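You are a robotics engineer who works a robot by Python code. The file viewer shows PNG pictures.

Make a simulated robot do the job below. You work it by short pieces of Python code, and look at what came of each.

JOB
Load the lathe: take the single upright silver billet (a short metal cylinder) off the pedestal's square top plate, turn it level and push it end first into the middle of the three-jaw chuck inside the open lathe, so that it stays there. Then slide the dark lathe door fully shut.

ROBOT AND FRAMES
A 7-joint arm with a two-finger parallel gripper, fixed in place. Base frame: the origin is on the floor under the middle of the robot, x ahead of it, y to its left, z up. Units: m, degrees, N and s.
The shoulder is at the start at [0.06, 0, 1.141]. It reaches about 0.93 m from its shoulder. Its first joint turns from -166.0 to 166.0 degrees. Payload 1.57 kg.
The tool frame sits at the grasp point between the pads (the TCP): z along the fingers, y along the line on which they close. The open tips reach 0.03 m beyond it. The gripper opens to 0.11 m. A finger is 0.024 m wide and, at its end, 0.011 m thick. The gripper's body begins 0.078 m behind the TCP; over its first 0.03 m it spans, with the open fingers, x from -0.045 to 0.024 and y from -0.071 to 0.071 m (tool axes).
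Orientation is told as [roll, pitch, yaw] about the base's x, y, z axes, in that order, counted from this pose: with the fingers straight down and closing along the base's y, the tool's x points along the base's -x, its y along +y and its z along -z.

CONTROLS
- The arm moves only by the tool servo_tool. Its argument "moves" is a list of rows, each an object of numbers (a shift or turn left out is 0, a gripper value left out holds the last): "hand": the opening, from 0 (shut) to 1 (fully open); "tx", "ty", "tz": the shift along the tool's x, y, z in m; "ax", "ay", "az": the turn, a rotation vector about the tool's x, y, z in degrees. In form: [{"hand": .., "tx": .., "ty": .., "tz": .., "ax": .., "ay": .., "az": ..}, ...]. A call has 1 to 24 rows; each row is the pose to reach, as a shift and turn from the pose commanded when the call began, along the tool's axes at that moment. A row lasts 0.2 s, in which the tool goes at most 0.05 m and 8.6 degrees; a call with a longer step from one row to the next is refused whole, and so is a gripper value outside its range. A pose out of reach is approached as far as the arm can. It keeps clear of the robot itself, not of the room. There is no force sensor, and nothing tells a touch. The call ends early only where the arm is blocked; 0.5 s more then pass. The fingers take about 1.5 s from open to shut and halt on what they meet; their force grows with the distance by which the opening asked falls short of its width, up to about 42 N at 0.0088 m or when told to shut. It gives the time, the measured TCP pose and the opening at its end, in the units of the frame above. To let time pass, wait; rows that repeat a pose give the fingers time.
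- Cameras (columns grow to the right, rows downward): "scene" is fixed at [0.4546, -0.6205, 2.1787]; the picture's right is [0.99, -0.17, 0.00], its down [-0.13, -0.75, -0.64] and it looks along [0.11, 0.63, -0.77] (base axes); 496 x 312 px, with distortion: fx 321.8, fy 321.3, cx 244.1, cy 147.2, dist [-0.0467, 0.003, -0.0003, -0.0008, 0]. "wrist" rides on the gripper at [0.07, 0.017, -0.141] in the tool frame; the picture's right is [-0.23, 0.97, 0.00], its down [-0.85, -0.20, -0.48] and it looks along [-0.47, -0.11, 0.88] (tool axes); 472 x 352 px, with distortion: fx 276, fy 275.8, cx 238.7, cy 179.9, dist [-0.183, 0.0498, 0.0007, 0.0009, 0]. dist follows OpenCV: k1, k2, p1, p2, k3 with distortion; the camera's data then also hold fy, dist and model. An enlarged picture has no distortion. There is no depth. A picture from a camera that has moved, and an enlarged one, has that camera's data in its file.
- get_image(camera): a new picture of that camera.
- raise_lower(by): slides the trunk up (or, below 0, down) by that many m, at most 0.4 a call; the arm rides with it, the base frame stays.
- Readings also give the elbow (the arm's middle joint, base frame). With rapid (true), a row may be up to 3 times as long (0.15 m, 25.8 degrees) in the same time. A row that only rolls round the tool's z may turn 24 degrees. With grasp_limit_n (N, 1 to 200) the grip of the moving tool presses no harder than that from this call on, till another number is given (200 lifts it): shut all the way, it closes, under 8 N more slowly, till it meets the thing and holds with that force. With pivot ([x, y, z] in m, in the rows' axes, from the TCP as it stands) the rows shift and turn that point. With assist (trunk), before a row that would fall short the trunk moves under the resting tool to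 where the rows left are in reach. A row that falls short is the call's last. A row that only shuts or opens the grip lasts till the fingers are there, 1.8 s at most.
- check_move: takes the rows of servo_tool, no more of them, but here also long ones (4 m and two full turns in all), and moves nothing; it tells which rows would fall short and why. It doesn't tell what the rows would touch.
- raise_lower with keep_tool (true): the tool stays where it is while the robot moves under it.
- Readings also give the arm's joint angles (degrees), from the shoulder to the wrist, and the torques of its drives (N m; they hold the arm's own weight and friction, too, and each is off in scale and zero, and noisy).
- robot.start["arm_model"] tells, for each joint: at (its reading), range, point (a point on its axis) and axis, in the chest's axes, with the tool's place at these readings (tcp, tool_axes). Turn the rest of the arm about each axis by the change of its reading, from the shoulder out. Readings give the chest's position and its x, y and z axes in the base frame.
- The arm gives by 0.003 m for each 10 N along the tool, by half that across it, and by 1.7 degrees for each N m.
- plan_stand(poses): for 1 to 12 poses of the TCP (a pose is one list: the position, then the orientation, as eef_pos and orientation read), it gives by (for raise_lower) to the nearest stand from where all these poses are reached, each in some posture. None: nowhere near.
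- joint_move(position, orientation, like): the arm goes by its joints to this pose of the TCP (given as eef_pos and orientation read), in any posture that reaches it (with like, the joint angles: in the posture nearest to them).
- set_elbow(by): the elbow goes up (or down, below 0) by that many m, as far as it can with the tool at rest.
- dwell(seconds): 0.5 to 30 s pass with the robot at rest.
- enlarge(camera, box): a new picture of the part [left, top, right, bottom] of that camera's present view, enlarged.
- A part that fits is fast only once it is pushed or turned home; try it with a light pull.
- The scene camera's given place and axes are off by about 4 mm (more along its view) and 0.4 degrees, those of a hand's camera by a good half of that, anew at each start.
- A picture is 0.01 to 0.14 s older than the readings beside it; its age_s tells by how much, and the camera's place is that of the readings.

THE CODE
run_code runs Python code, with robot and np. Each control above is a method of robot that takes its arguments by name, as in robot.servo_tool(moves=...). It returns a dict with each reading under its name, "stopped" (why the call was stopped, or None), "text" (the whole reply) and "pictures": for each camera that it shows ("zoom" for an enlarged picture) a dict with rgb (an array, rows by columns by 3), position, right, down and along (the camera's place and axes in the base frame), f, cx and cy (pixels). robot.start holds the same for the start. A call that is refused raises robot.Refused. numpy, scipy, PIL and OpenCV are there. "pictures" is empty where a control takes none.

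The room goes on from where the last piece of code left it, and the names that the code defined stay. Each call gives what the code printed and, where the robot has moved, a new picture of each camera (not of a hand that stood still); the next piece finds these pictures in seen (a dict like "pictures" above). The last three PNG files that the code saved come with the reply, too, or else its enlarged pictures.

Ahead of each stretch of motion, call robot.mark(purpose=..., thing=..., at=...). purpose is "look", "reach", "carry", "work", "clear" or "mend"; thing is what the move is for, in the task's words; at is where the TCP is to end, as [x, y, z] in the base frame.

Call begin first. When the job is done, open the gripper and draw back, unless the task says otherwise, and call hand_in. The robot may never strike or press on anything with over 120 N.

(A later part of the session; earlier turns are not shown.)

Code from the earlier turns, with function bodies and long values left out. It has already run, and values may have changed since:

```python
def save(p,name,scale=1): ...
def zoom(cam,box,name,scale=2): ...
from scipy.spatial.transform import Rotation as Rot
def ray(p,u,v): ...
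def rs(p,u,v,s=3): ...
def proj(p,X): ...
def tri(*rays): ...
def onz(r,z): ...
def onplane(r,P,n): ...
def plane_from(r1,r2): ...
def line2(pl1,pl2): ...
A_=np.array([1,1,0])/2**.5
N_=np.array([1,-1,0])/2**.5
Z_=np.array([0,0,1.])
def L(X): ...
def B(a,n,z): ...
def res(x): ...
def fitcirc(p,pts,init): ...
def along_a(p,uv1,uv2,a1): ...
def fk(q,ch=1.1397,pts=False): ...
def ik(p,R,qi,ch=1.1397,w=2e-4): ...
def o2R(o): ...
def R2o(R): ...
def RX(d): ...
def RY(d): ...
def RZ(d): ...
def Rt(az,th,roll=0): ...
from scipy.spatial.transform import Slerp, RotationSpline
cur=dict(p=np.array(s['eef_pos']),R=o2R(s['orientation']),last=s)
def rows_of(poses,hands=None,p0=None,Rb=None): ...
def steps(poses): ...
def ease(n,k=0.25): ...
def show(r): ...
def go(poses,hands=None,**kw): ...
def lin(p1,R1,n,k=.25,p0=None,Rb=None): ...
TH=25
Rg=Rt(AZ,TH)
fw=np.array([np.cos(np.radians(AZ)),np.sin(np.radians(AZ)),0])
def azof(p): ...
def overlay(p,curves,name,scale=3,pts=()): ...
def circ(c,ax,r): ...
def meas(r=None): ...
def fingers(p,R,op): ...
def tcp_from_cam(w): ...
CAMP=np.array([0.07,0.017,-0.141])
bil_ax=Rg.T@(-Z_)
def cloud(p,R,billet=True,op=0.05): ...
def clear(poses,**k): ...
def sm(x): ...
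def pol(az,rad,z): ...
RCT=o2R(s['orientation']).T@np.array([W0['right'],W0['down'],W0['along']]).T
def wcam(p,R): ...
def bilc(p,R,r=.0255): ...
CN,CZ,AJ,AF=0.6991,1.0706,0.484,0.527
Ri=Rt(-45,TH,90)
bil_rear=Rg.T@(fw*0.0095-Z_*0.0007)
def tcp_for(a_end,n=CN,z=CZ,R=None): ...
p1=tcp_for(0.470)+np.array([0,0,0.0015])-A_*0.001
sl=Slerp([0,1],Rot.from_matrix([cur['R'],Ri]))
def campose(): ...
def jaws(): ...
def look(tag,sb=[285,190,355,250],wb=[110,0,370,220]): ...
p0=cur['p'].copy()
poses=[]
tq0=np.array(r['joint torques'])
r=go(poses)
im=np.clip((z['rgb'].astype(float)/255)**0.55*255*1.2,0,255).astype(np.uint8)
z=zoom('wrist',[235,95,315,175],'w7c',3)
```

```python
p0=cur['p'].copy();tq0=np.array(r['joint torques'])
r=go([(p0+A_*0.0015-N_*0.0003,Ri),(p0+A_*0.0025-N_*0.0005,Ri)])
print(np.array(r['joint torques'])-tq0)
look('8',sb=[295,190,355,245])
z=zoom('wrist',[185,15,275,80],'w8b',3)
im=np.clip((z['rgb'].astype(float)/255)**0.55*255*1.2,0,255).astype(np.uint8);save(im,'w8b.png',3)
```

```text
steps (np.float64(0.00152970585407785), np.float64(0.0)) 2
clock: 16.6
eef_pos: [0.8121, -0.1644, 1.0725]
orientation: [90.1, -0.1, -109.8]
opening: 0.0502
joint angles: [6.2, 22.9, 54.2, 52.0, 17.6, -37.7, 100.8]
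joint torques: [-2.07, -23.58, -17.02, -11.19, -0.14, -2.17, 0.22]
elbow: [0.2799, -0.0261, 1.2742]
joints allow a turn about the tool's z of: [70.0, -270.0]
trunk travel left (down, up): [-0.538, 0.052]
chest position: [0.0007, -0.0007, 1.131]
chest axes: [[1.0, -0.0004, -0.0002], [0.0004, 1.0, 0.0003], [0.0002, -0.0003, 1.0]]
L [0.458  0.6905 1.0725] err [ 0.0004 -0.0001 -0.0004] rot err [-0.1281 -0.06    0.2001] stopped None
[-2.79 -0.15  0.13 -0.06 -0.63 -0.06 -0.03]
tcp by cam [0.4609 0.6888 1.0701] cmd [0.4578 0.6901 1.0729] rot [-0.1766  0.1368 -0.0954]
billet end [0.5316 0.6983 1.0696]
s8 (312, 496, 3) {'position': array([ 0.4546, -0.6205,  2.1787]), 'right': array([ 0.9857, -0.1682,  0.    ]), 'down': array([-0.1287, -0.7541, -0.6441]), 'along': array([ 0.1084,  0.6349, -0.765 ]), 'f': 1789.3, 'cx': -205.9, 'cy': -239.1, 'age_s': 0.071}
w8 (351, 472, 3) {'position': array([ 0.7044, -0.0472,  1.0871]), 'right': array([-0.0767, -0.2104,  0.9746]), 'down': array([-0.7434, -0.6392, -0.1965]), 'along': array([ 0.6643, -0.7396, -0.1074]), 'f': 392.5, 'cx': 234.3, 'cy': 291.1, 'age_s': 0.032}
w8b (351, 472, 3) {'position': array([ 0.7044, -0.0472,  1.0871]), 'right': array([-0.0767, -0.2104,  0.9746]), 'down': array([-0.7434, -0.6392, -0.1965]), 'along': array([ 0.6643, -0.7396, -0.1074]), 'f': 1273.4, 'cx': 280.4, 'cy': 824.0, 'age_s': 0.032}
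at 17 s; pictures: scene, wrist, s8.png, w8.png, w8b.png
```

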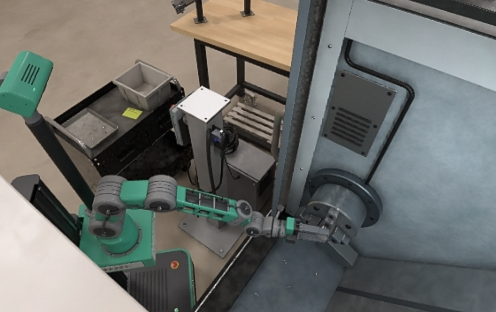

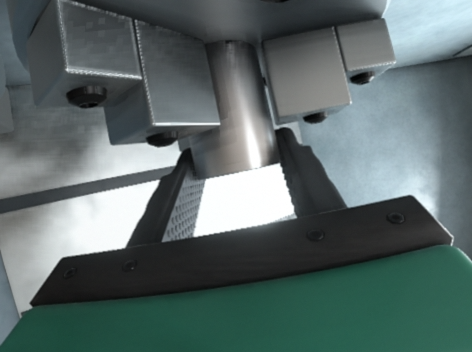

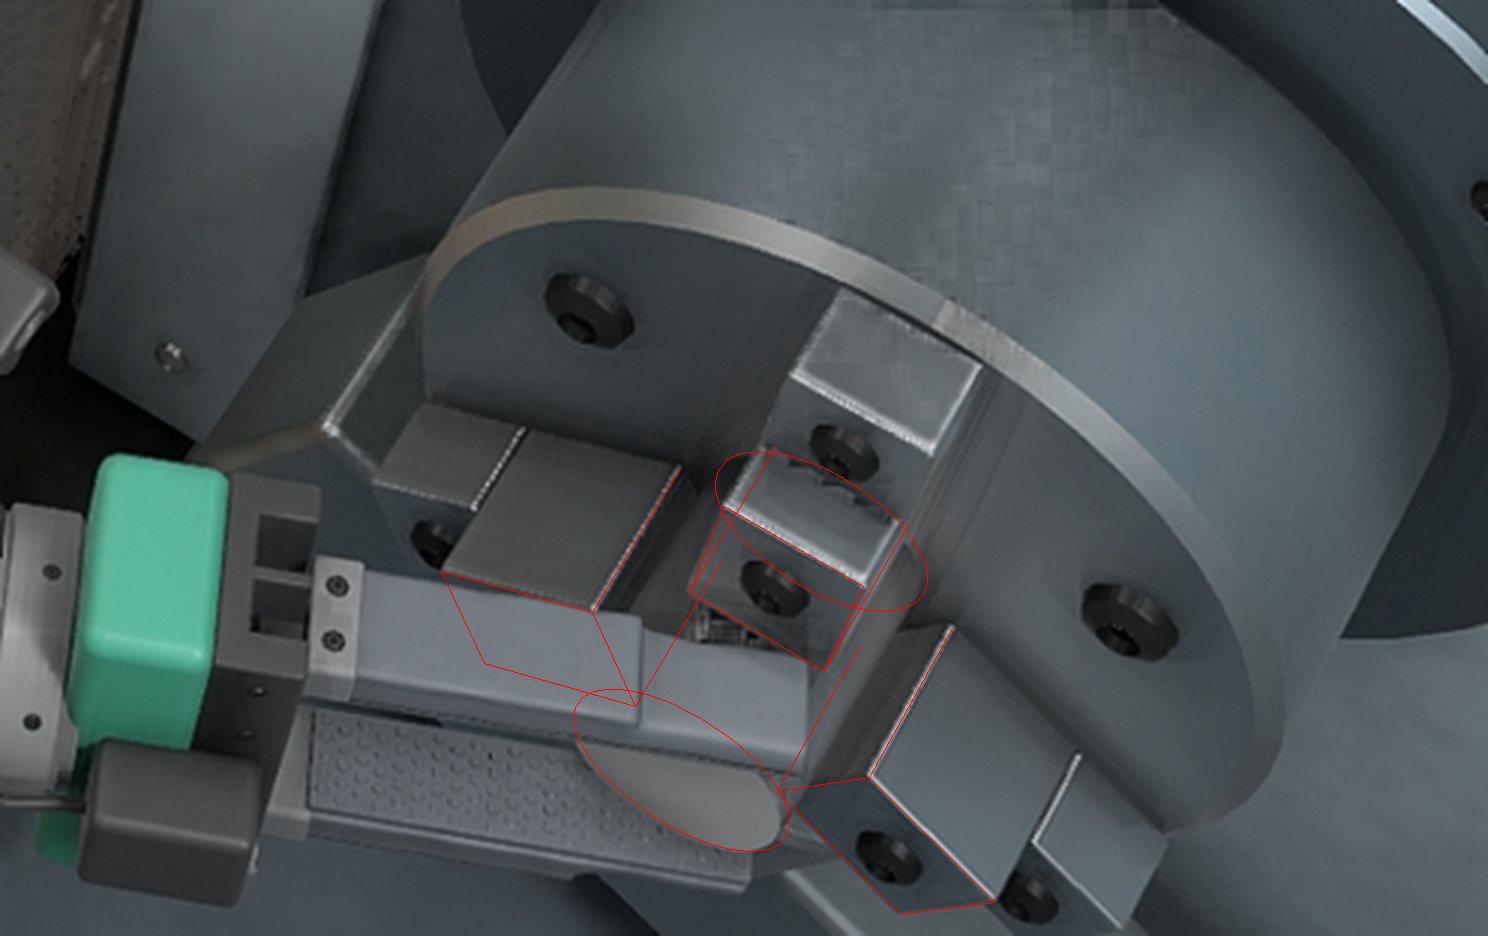

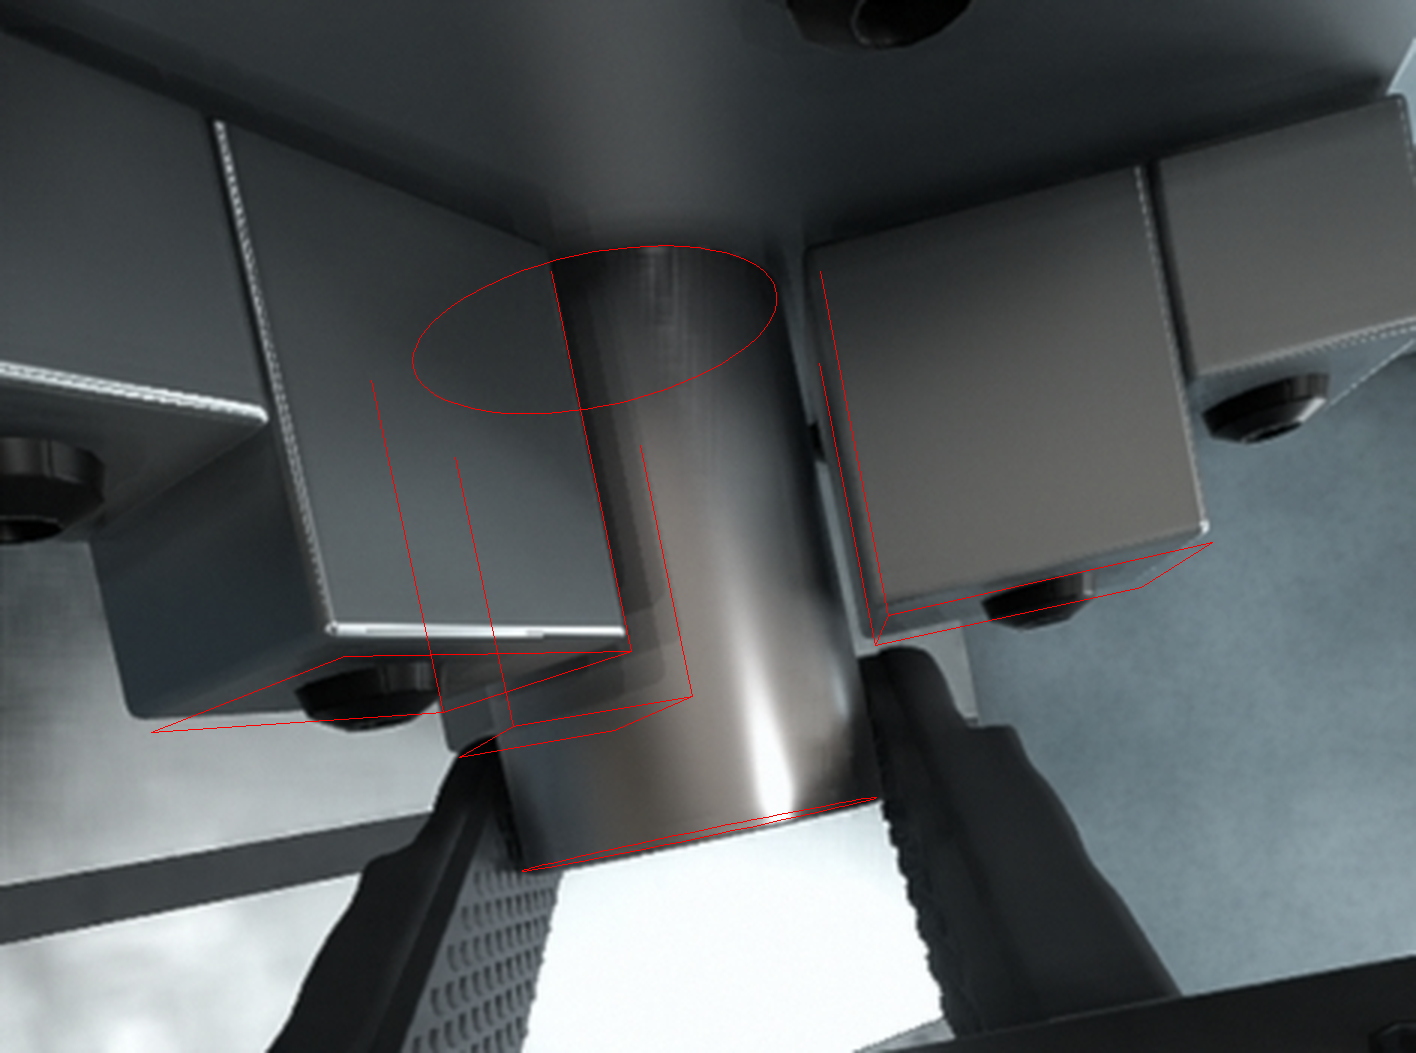

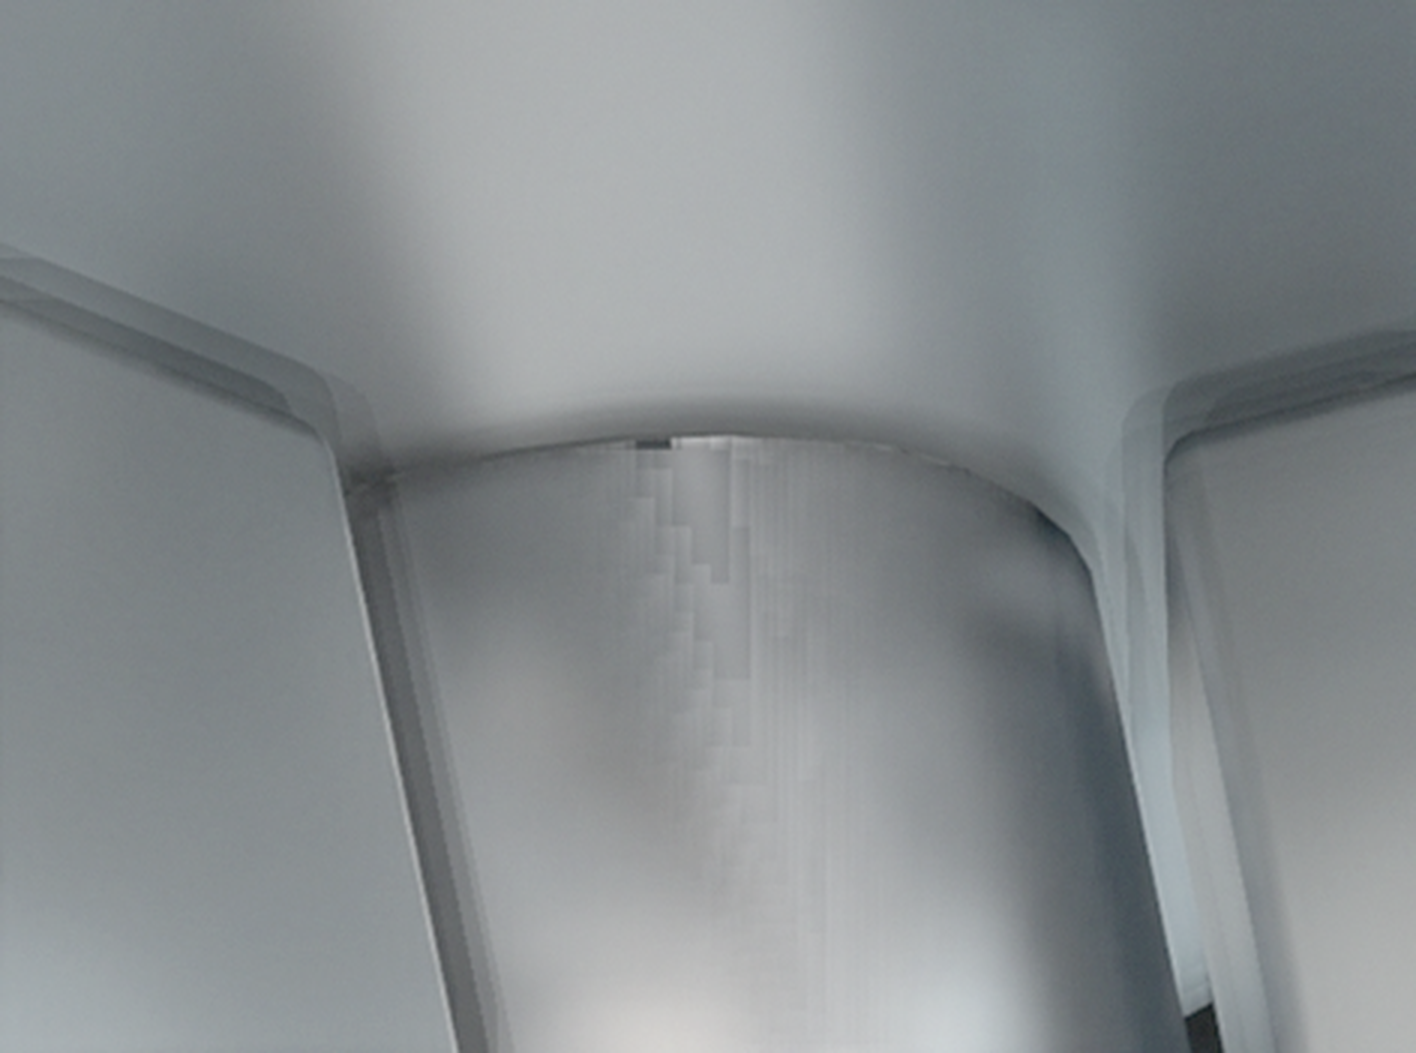

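```python
p0=cur['p'].copy()
r=go([(p0+A_*0.002-Z_*0.0003,Ri),(p0+A_*0.004-Z_*0.0005,Ri)])
print(np.array(r['joint torques'])-tq0)
look('9',sb=[295,190,355,245])
```

```text
steps (np.float64(0.0020223748416156955), np.float64(0.0)) 2
clock: 17.5
eef_pos: [0.8122, -0.1643, 1.0722]
orientation: [90.2, 0.1, -110.1]
opening: 0.0502
joint angles: [6.0, 23.3, 54.1, 51.7, 17.7, -37.8, 101.1]
joint torques: [-6.98, -24.25, -18.19, -12.51, -1.93, -2.6, 0.08]
elbow: [0.2763, -0.0253, 1.2753]
joints allow a turn about the tool's z of: [70.0, -270.0]
trunk travel left (down, up): [-0.538, 0.052]
chest position: [0.0, -0.001, 1.1302]
chest axes: [[1.0, -0.0012, 0.0005], [0.0012, 1.0, 0.0007], [-0.0005, -0.0007, 1.0]]
L [0.4581 0.6905 1.0722] err [-0.0023 -0.0029 -0.0002] rot err [ 0.0254 -0.2222 -0.1002] stopped None
[-7.7  -0.82 -1.04 -1.38 -2.42 -0.49 -0.17]
tcp by cam [0.4609 0.6888 1.0698] cmd [0.4618 0.6901 1.0724] rot [ 0.0003 -0.04   -0.1047]
billet end [0.5316 0.6983 1.0693]
s9 (312, 496, 3) {'position': array([ 0.4546, -0.6205,  2.1787]), 'right': array([ 0.9857, -0.1682,  0.    ]), 'down': array([-0.1287, -0.7541, -0.6441]), 'along': array([ 0.1084,  0.6349, -0.765 ]), 'f': 1789.3, 'cx': -205.9, 'cy': -239.1, 'age_s': 0.106}
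w9 (351, 472, 3) {'position': array([ 0.7044, -0.0472,  1.0868]), 'right': array([-0.0797, -0.2134,  0.9737]), 'down': array([-0.7429, -0.6385, -0.2008]), 'along': array([ 0.6645, -0.7394, -0.1076]), 'f': 392.5, 'cx': 234.3, 'cy': 291.1, 'age_s': 0.034}
at 18 s; pictures: scene, wrist, s9.png, w9.png
```

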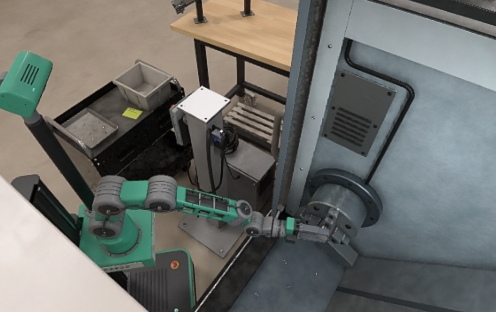

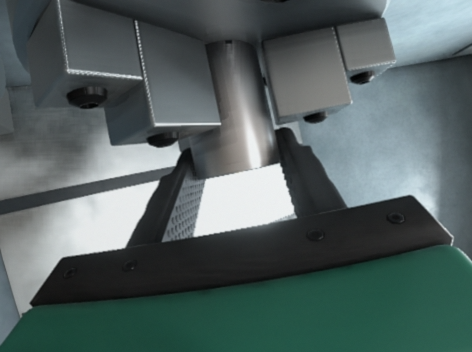

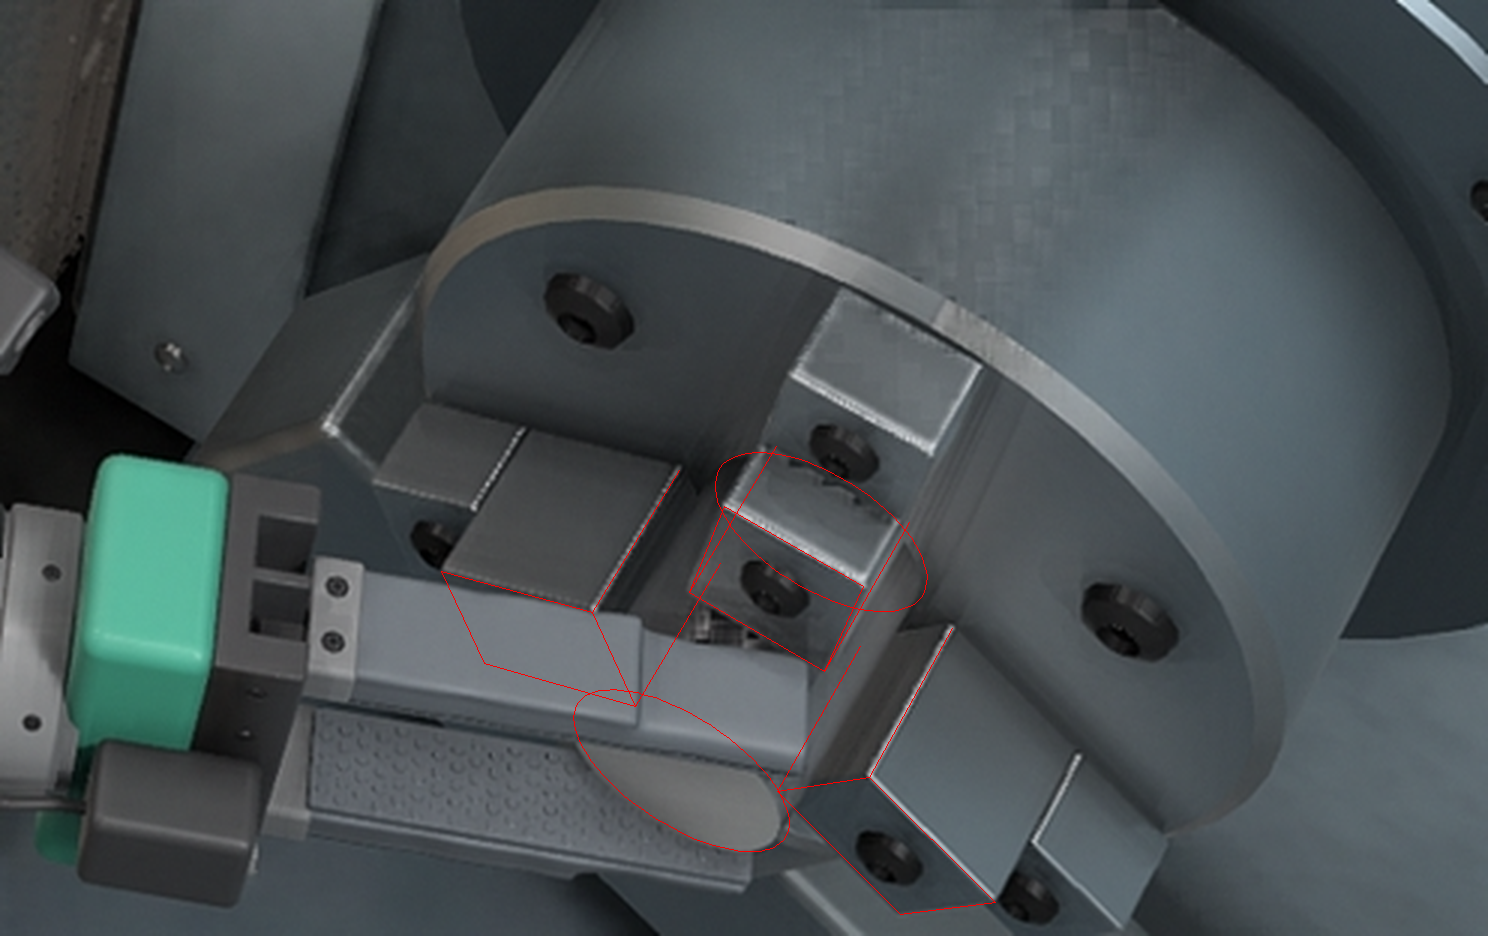

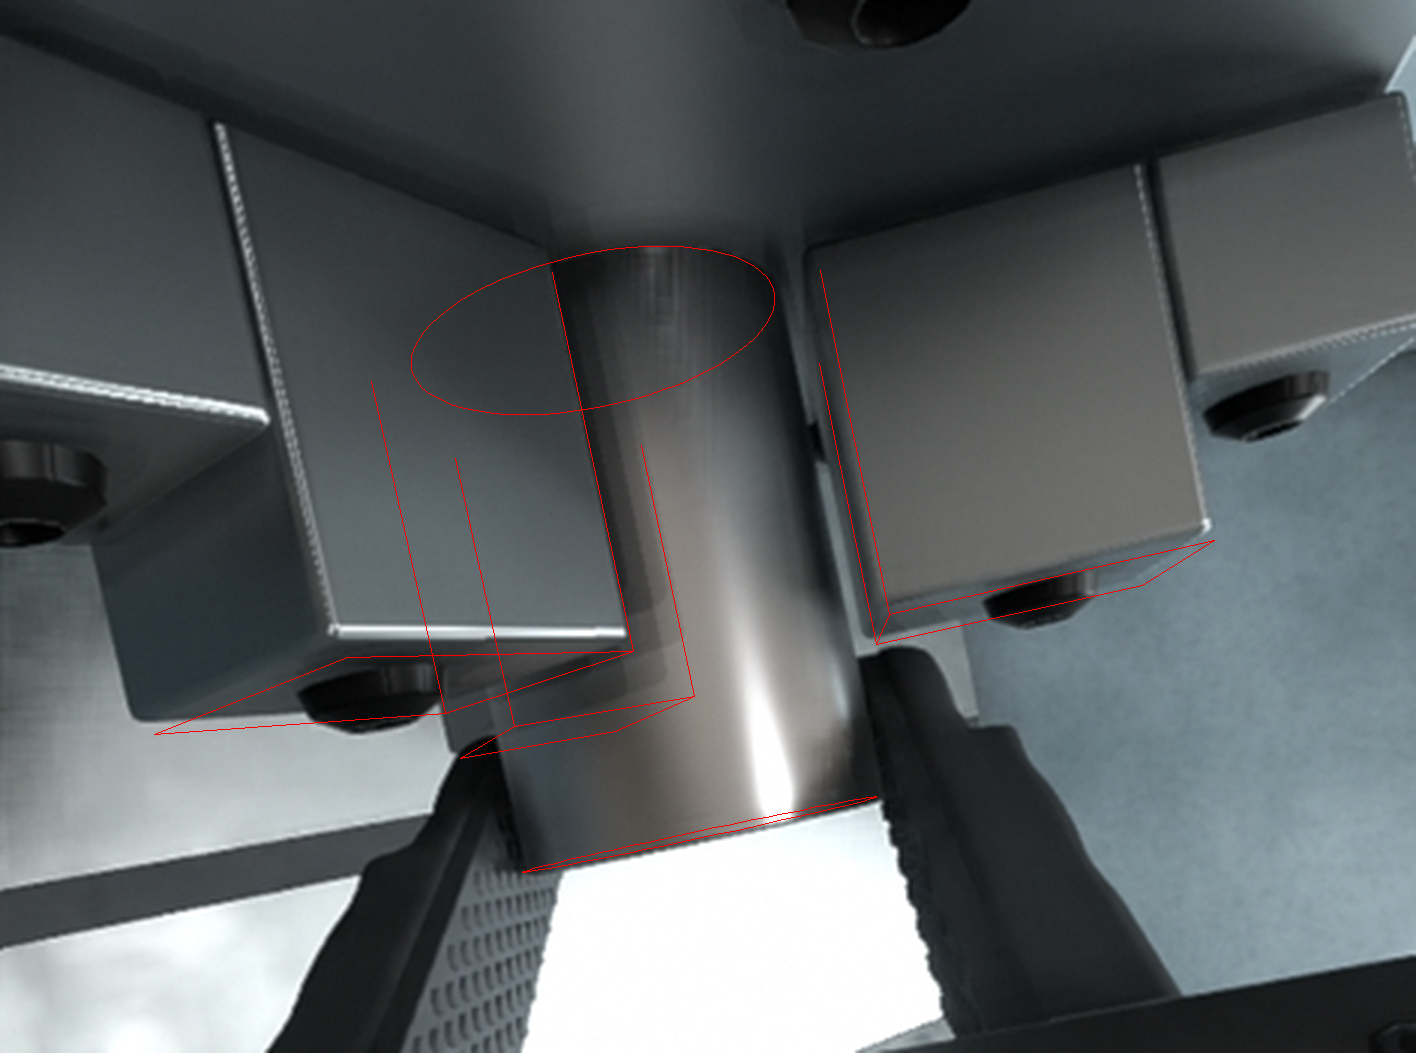

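```python
p_home=cur['p'].copy()
r=go([(p_home-A_*0.004,Ri),(p_home-A_*0.008,Ri)])
print(np.array(r['joint torques'])-tq0)
look('10',sb=[295,190,355,245])
```

```text
steps (np.float64(0.004000000000000005), np.float64(0.0)) 2
clock: 18.4
eef_pos: [0.8114, -0.162, 1.0707]
orientation: [90.1, -0.3, -109.8]
opening: 0.0502
joint angles: [6.4, 22.3, 54.5, 52.5, 17.2, -38.0, 100.6]
joint torques: [0.58, -24.63, -17.02, -10.92, 0.54, -2.09, 0.23]
elbow: [0.2768, -0.0234, 1.276]
joints allow a turn about the tool's z of: [70.0, -270.0]
trunk travel left (down, up): [-0.538, 0.052]
chest position: [0.0006, -0.0006, 1.1316]
chest axes: [[1.0, 0.0019, -0.0004], [-0.0019, 1.0, 0.0], [0.0004, 0.0, 1.0]]
L [0.4592 0.6883 1.0707] err [ 0.0025  0.0051 -0.0017] rot err [-0.3161  0.0081  0.2003] stopped None
[-0.14 -1.2   0.13  0.21  0.05  0.02 -0.02]
tcp by cam [0.4586 0.6877 1.0709] cmd [0.4538 0.6901 1.0724] rot [-0.2788  0.1929  0.2635]
billet end [0.5293 0.6972 1.0704]
s10 (312, 496, 3) {'position': array([ 0.4546, -0.6205,  2.1787]), 'right': array([ 0.9857, -0.1682,  0.    ]), 'down': array([-0.1287, -0.7541, -0.6441]), 'along': array([ 0.1084,  0.6349, -0.765 ]), 'f': 1789.3, 'cx': -205.9, 'cy': -239.1, 'age_s': 0.075}
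w10 (351, 472, 3) {'position': array([ 0.702 , -0.048 ,  1.0879]), 'right': array([-0.0744, -0.2092,  0.975 ]), 'down': array([-0.7396, -0.6442, -0.1946]), 'along': array([ 0.6689, -0.7357, -0.1067]), 'f': 392.5, 'cx': 234.3, 'cy': 291.1, 'age_s': 0.036}
at 18 s; pictures: scene, wrist, s10.png, w10.png
```

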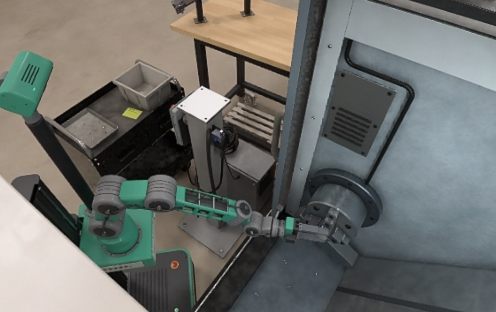

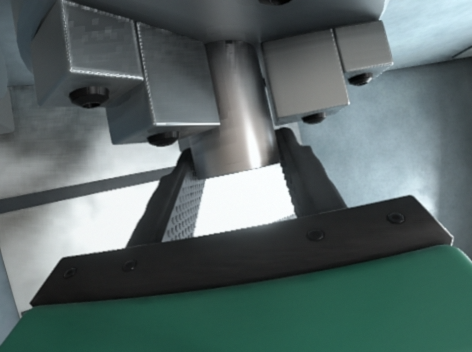

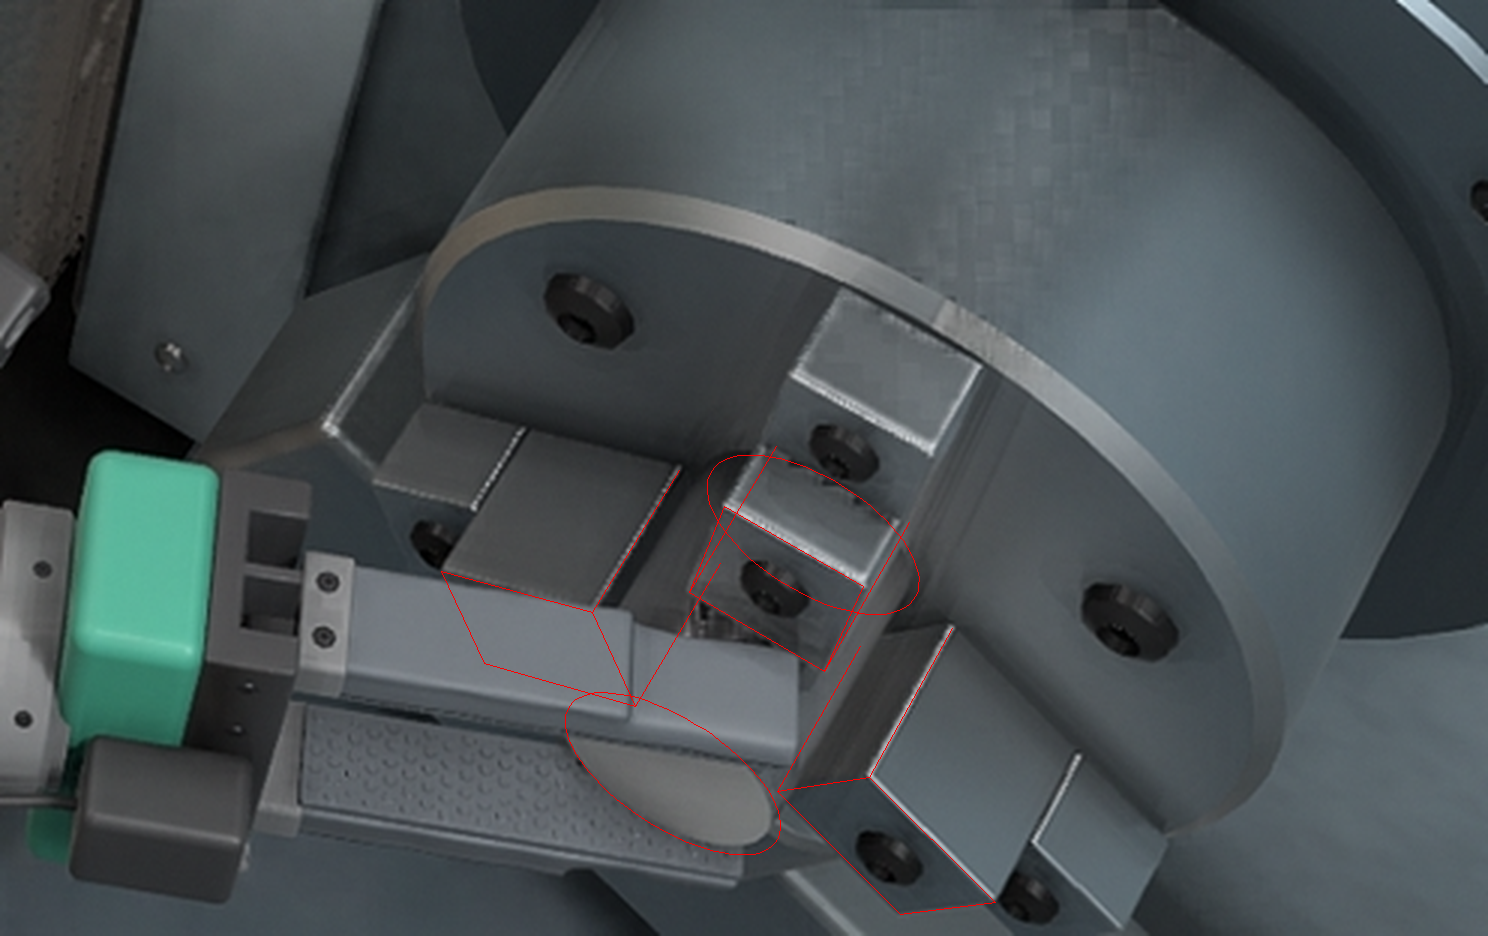

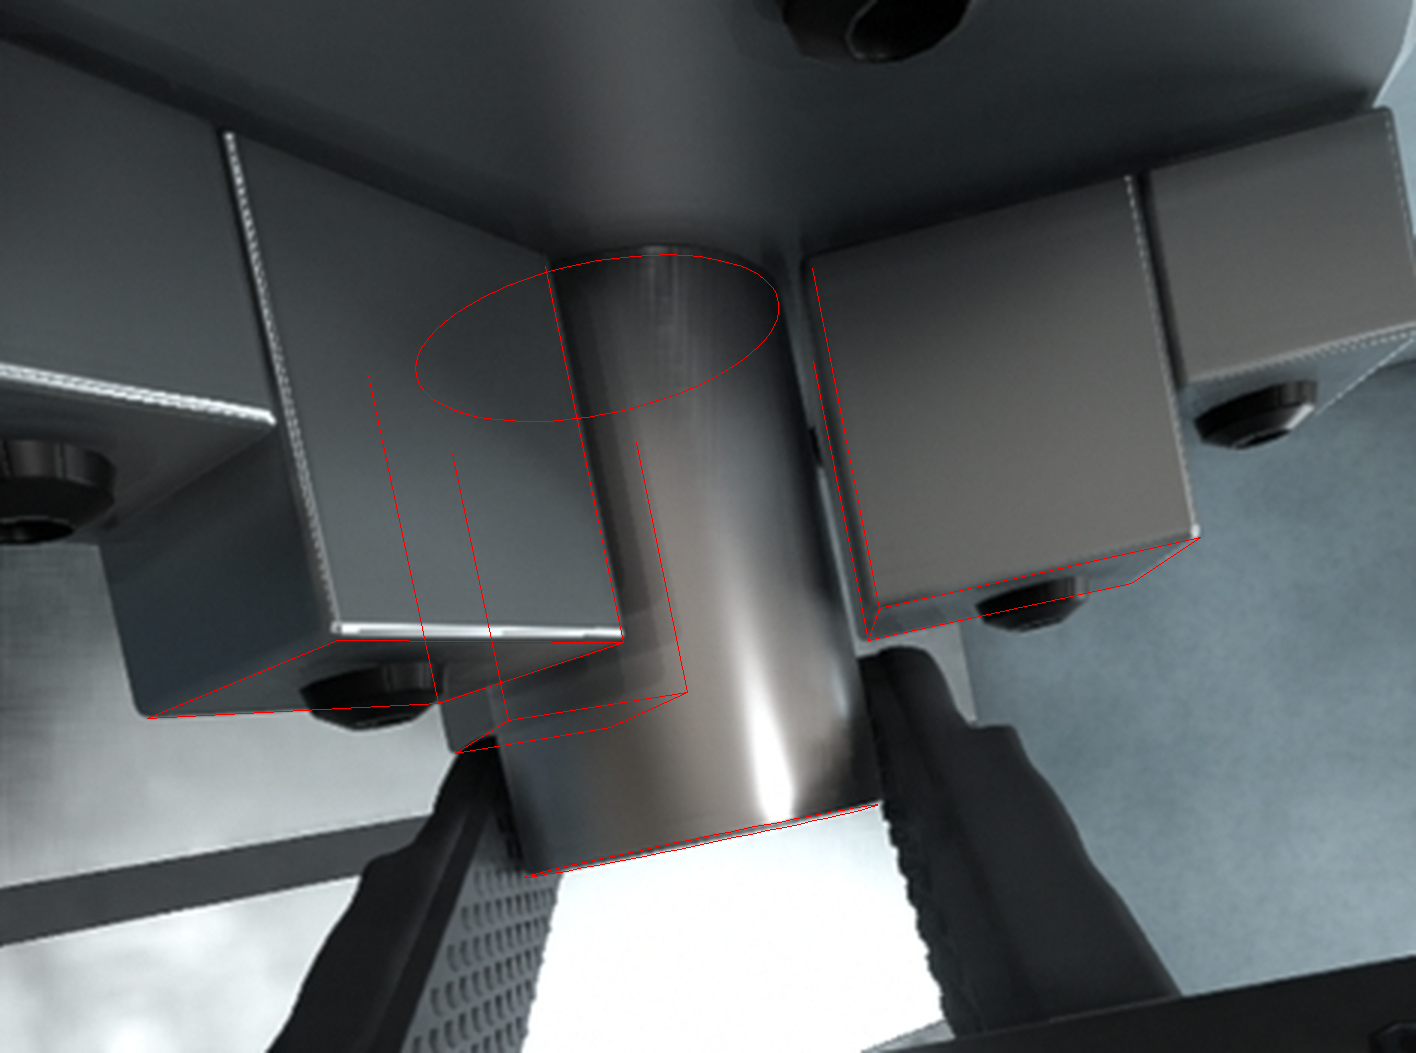

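```python
r=go([(p_home-A_*0.003+N_*0.0005,Ri),(p_home+A_*0.002+N_*0.0005,Ri),(p_home+A_*0.006+N_*0.0005,Ri)])
print(np.array(r['joint torques'])-tq0)
look('11',sb=[295,190,355,245])
```

```text
steps (np.float64(0.005024937810560469), np.float64(0.0)) 3
clock: 19.5
eef_pos: [0.8126, -0.1641, 1.0701]
orientation: [90.1, 0.1, -110.3]
opening: 0.0502
joint angles: [5.6, 23.8, 53.9, 51.3, 18.6, -37.5, 101.6]
joint torques: [-12.81, -24.24, -19.47, -13.67, -4.36, -2.62, 0.02]
elbow: [0.2827, -0.0209, 1.2702]
joints allow a turn about the tool's z of: [70.0, -270.0]
trunk travel left (down, up): [-0.538, 0.052]
chest position: [-0.0021, -0.0019, 1.131]
chest axes: [[1.0, -0.0031, 0.0015], [0.0031, 1.0, 0.0014], [-0.0015, -0.0014, 1.0]]
L [0.4586 0.6906 1.0701] err [-0.0065 -0.0066 -0.0023] rot err [ 0.0594 -0.1283 -0.3001] stopped None
[-13.53  -0.81  -2.32  -2.54  -4.85  -0.51  -0.23]
tcp by cam [0.4599 0.689  1.0694] cmd [0.4678 0.6906 1.0724] rot [ 0.1598  0.0493 -0.4356]
billet end [0.5306 0.6985 1.0689]
s11 (312, 496, 3) {'position': array([ 0.4546, -0.6205,  2.1787]), 'right': array([ 0.9857, -0.1682,  0.    ]), 'down': array([-0.1287, -0.7541, -0.6441]), 'along': array([ 0.1084,  0.6349, -0.765 ]), 'f': 1789.3, 'cx': -205.9, 'cy': -239.1, 'age_s': 0.044}
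w11 (351, 472, 3) {'position': array([ 0.7039, -0.048 ,  1.0864]), 'right': array([-0.0795, -0.2156,  0.9732]), 'down': array([-0.7469, -0.6337, -0.2014]), 'along': array([ 0.6601, -0.743 , -0.1108]), 'f': 392.5, 'cx': 234.3, 'cy': 291.1, 'age_s': 0.038}
at 20 s; pictures: scene, wrist, s11.png, w11.png
```

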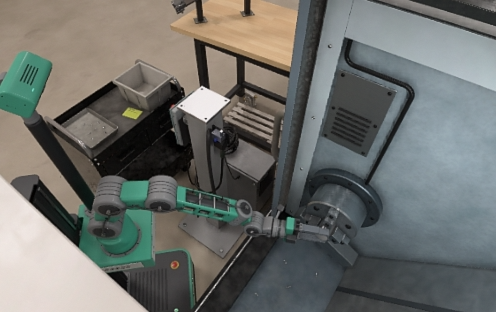

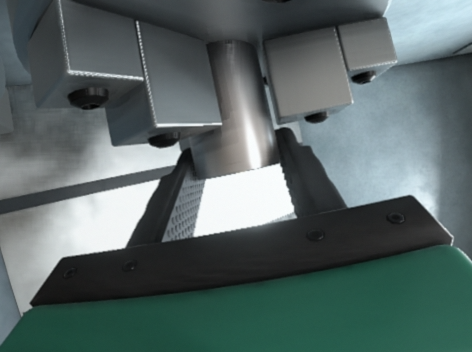

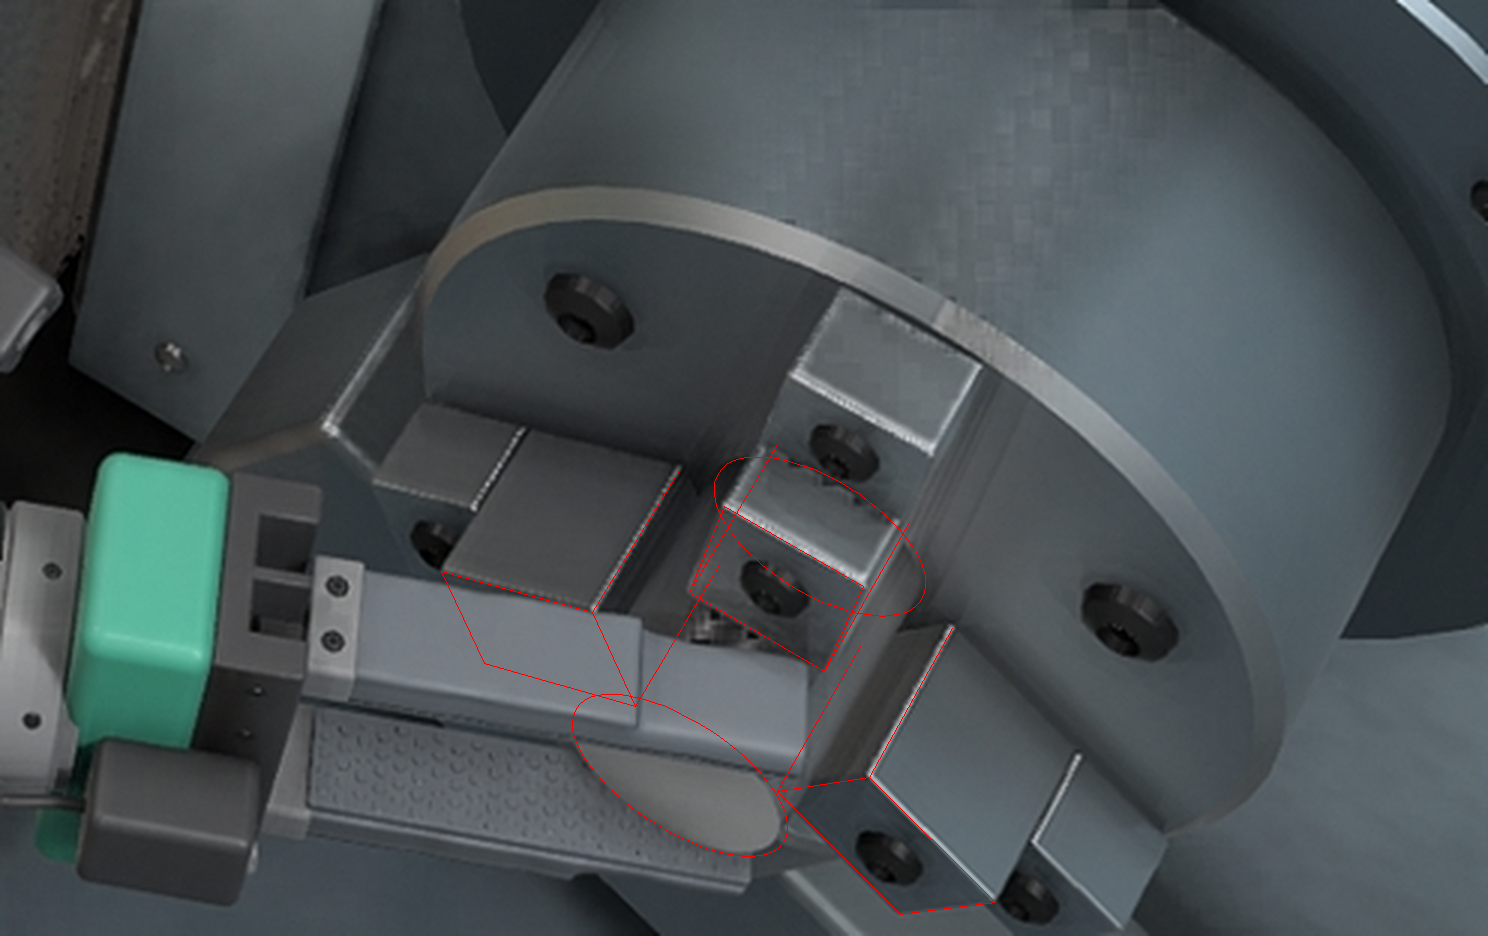

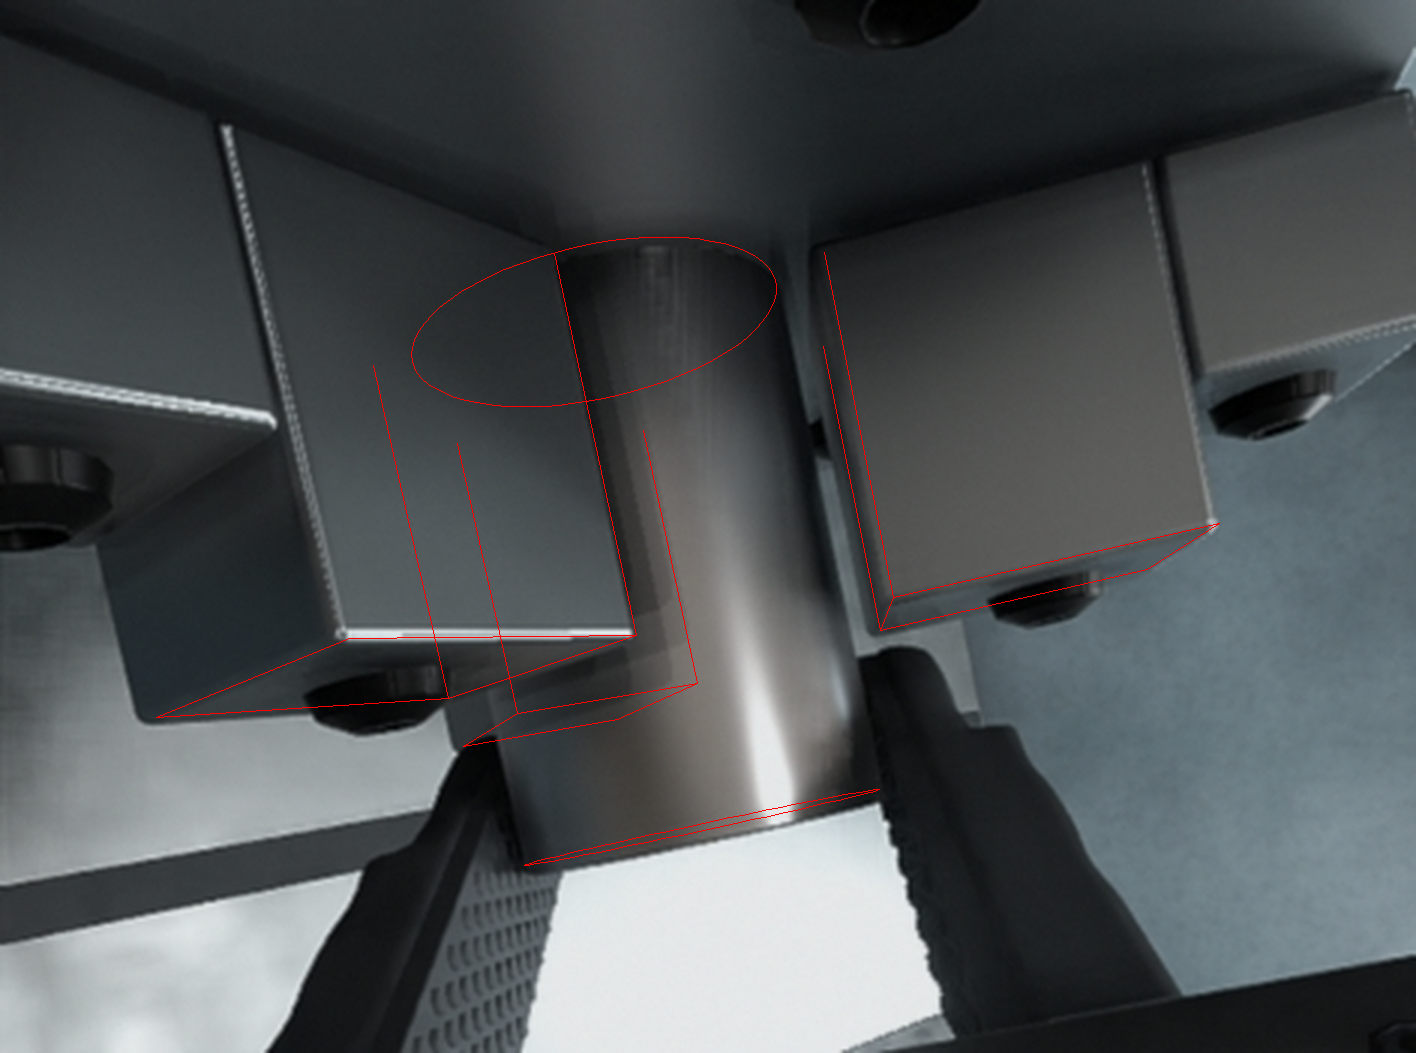

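```python
pl=B(0.4565,0.6915,1.0724)
r=go([(B(0.461,0.691,1.0724),Ri),(pl-Z_*0.001,Ri),(pl-Z_*0.0035,Ri),(pl-Z_*0.006,Ri)])
print(np.array(r['joint torques'])-tq0)
look('12',sb=[295,190,355,245])
```

```text
steps (np.float64(0.0068117545463704555), np.float64(0.0)) 4
clock: 20.7
eef_pos: [0.8129, -0.1643, 1.0649]
orientation: [90.1, 0.0, -110.1]
opening: 0.0502
joint angles: [6.3, 23.9, 54.2, 51.5, 17.8, -38.3, 101.2]
joint torques: [0.32, -22.99, -15.65, -9.06, 0.31, -1.67, 0.16]
elbow: [0.2832, -0.0242, 1.272]
joints allow a turn about the tool's z of: [70.0, -270.0]
trunk travel left (down, up): [-0.538, 0.052]
chest position: [0.0009, -0.0, 1.1318]
chest axes: [[1.0, 0.0017, -0.0003], [-0.0017, 1.0, 0.0002], [0.0003, -0.0002, 1.0]]
L [0.4586 0.691  1.0649] err [ 0.0011  0.0019 -0.0015] rot err [-0.0343 -0.0939 -0.1   ] stopped None
[-0.4   0.44  1.5   2.07 -0.18  0.44 -0.09]
tcp by cam [0.4598 0.6898 1.0645] cmd [0.4565 0.6915 1.0664] rot [-0.089   0.0168 -0.0581]
billet end [0.5305 0.6993 1.064 ]
s12 (312, 496, 3) {'position': array([ 0.4546, -0.6205,  2.1787]), 'right': array([ 0.9857, -0.1682,  0.    ]), 'down': array([-0.1287, -0.7541, -0.6441]), 'along': array([ 0.1084,  0.6349, -0.765 ]), 'f': 1789.3, 'cx': -205.9, 'cy': -239.1, 'age_s': 0.047}
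w12 (351, 472, 3) {'position': array([ 0.7043, -0.0486,  1.0815]), 'right': array([-0.0786, -0.212 ,  0.9741]), 'down': array([-0.7426, -0.6394, -0.199 ]), 'along': array([ 0.6651, -0.7391, -0.1071]), 'f': 392.5, 'cx': 234.3, 'cy': 291.1, 'age_s': 0.041}
at 21 s; pictures: scene, wrist, s12.png, w12.png
```

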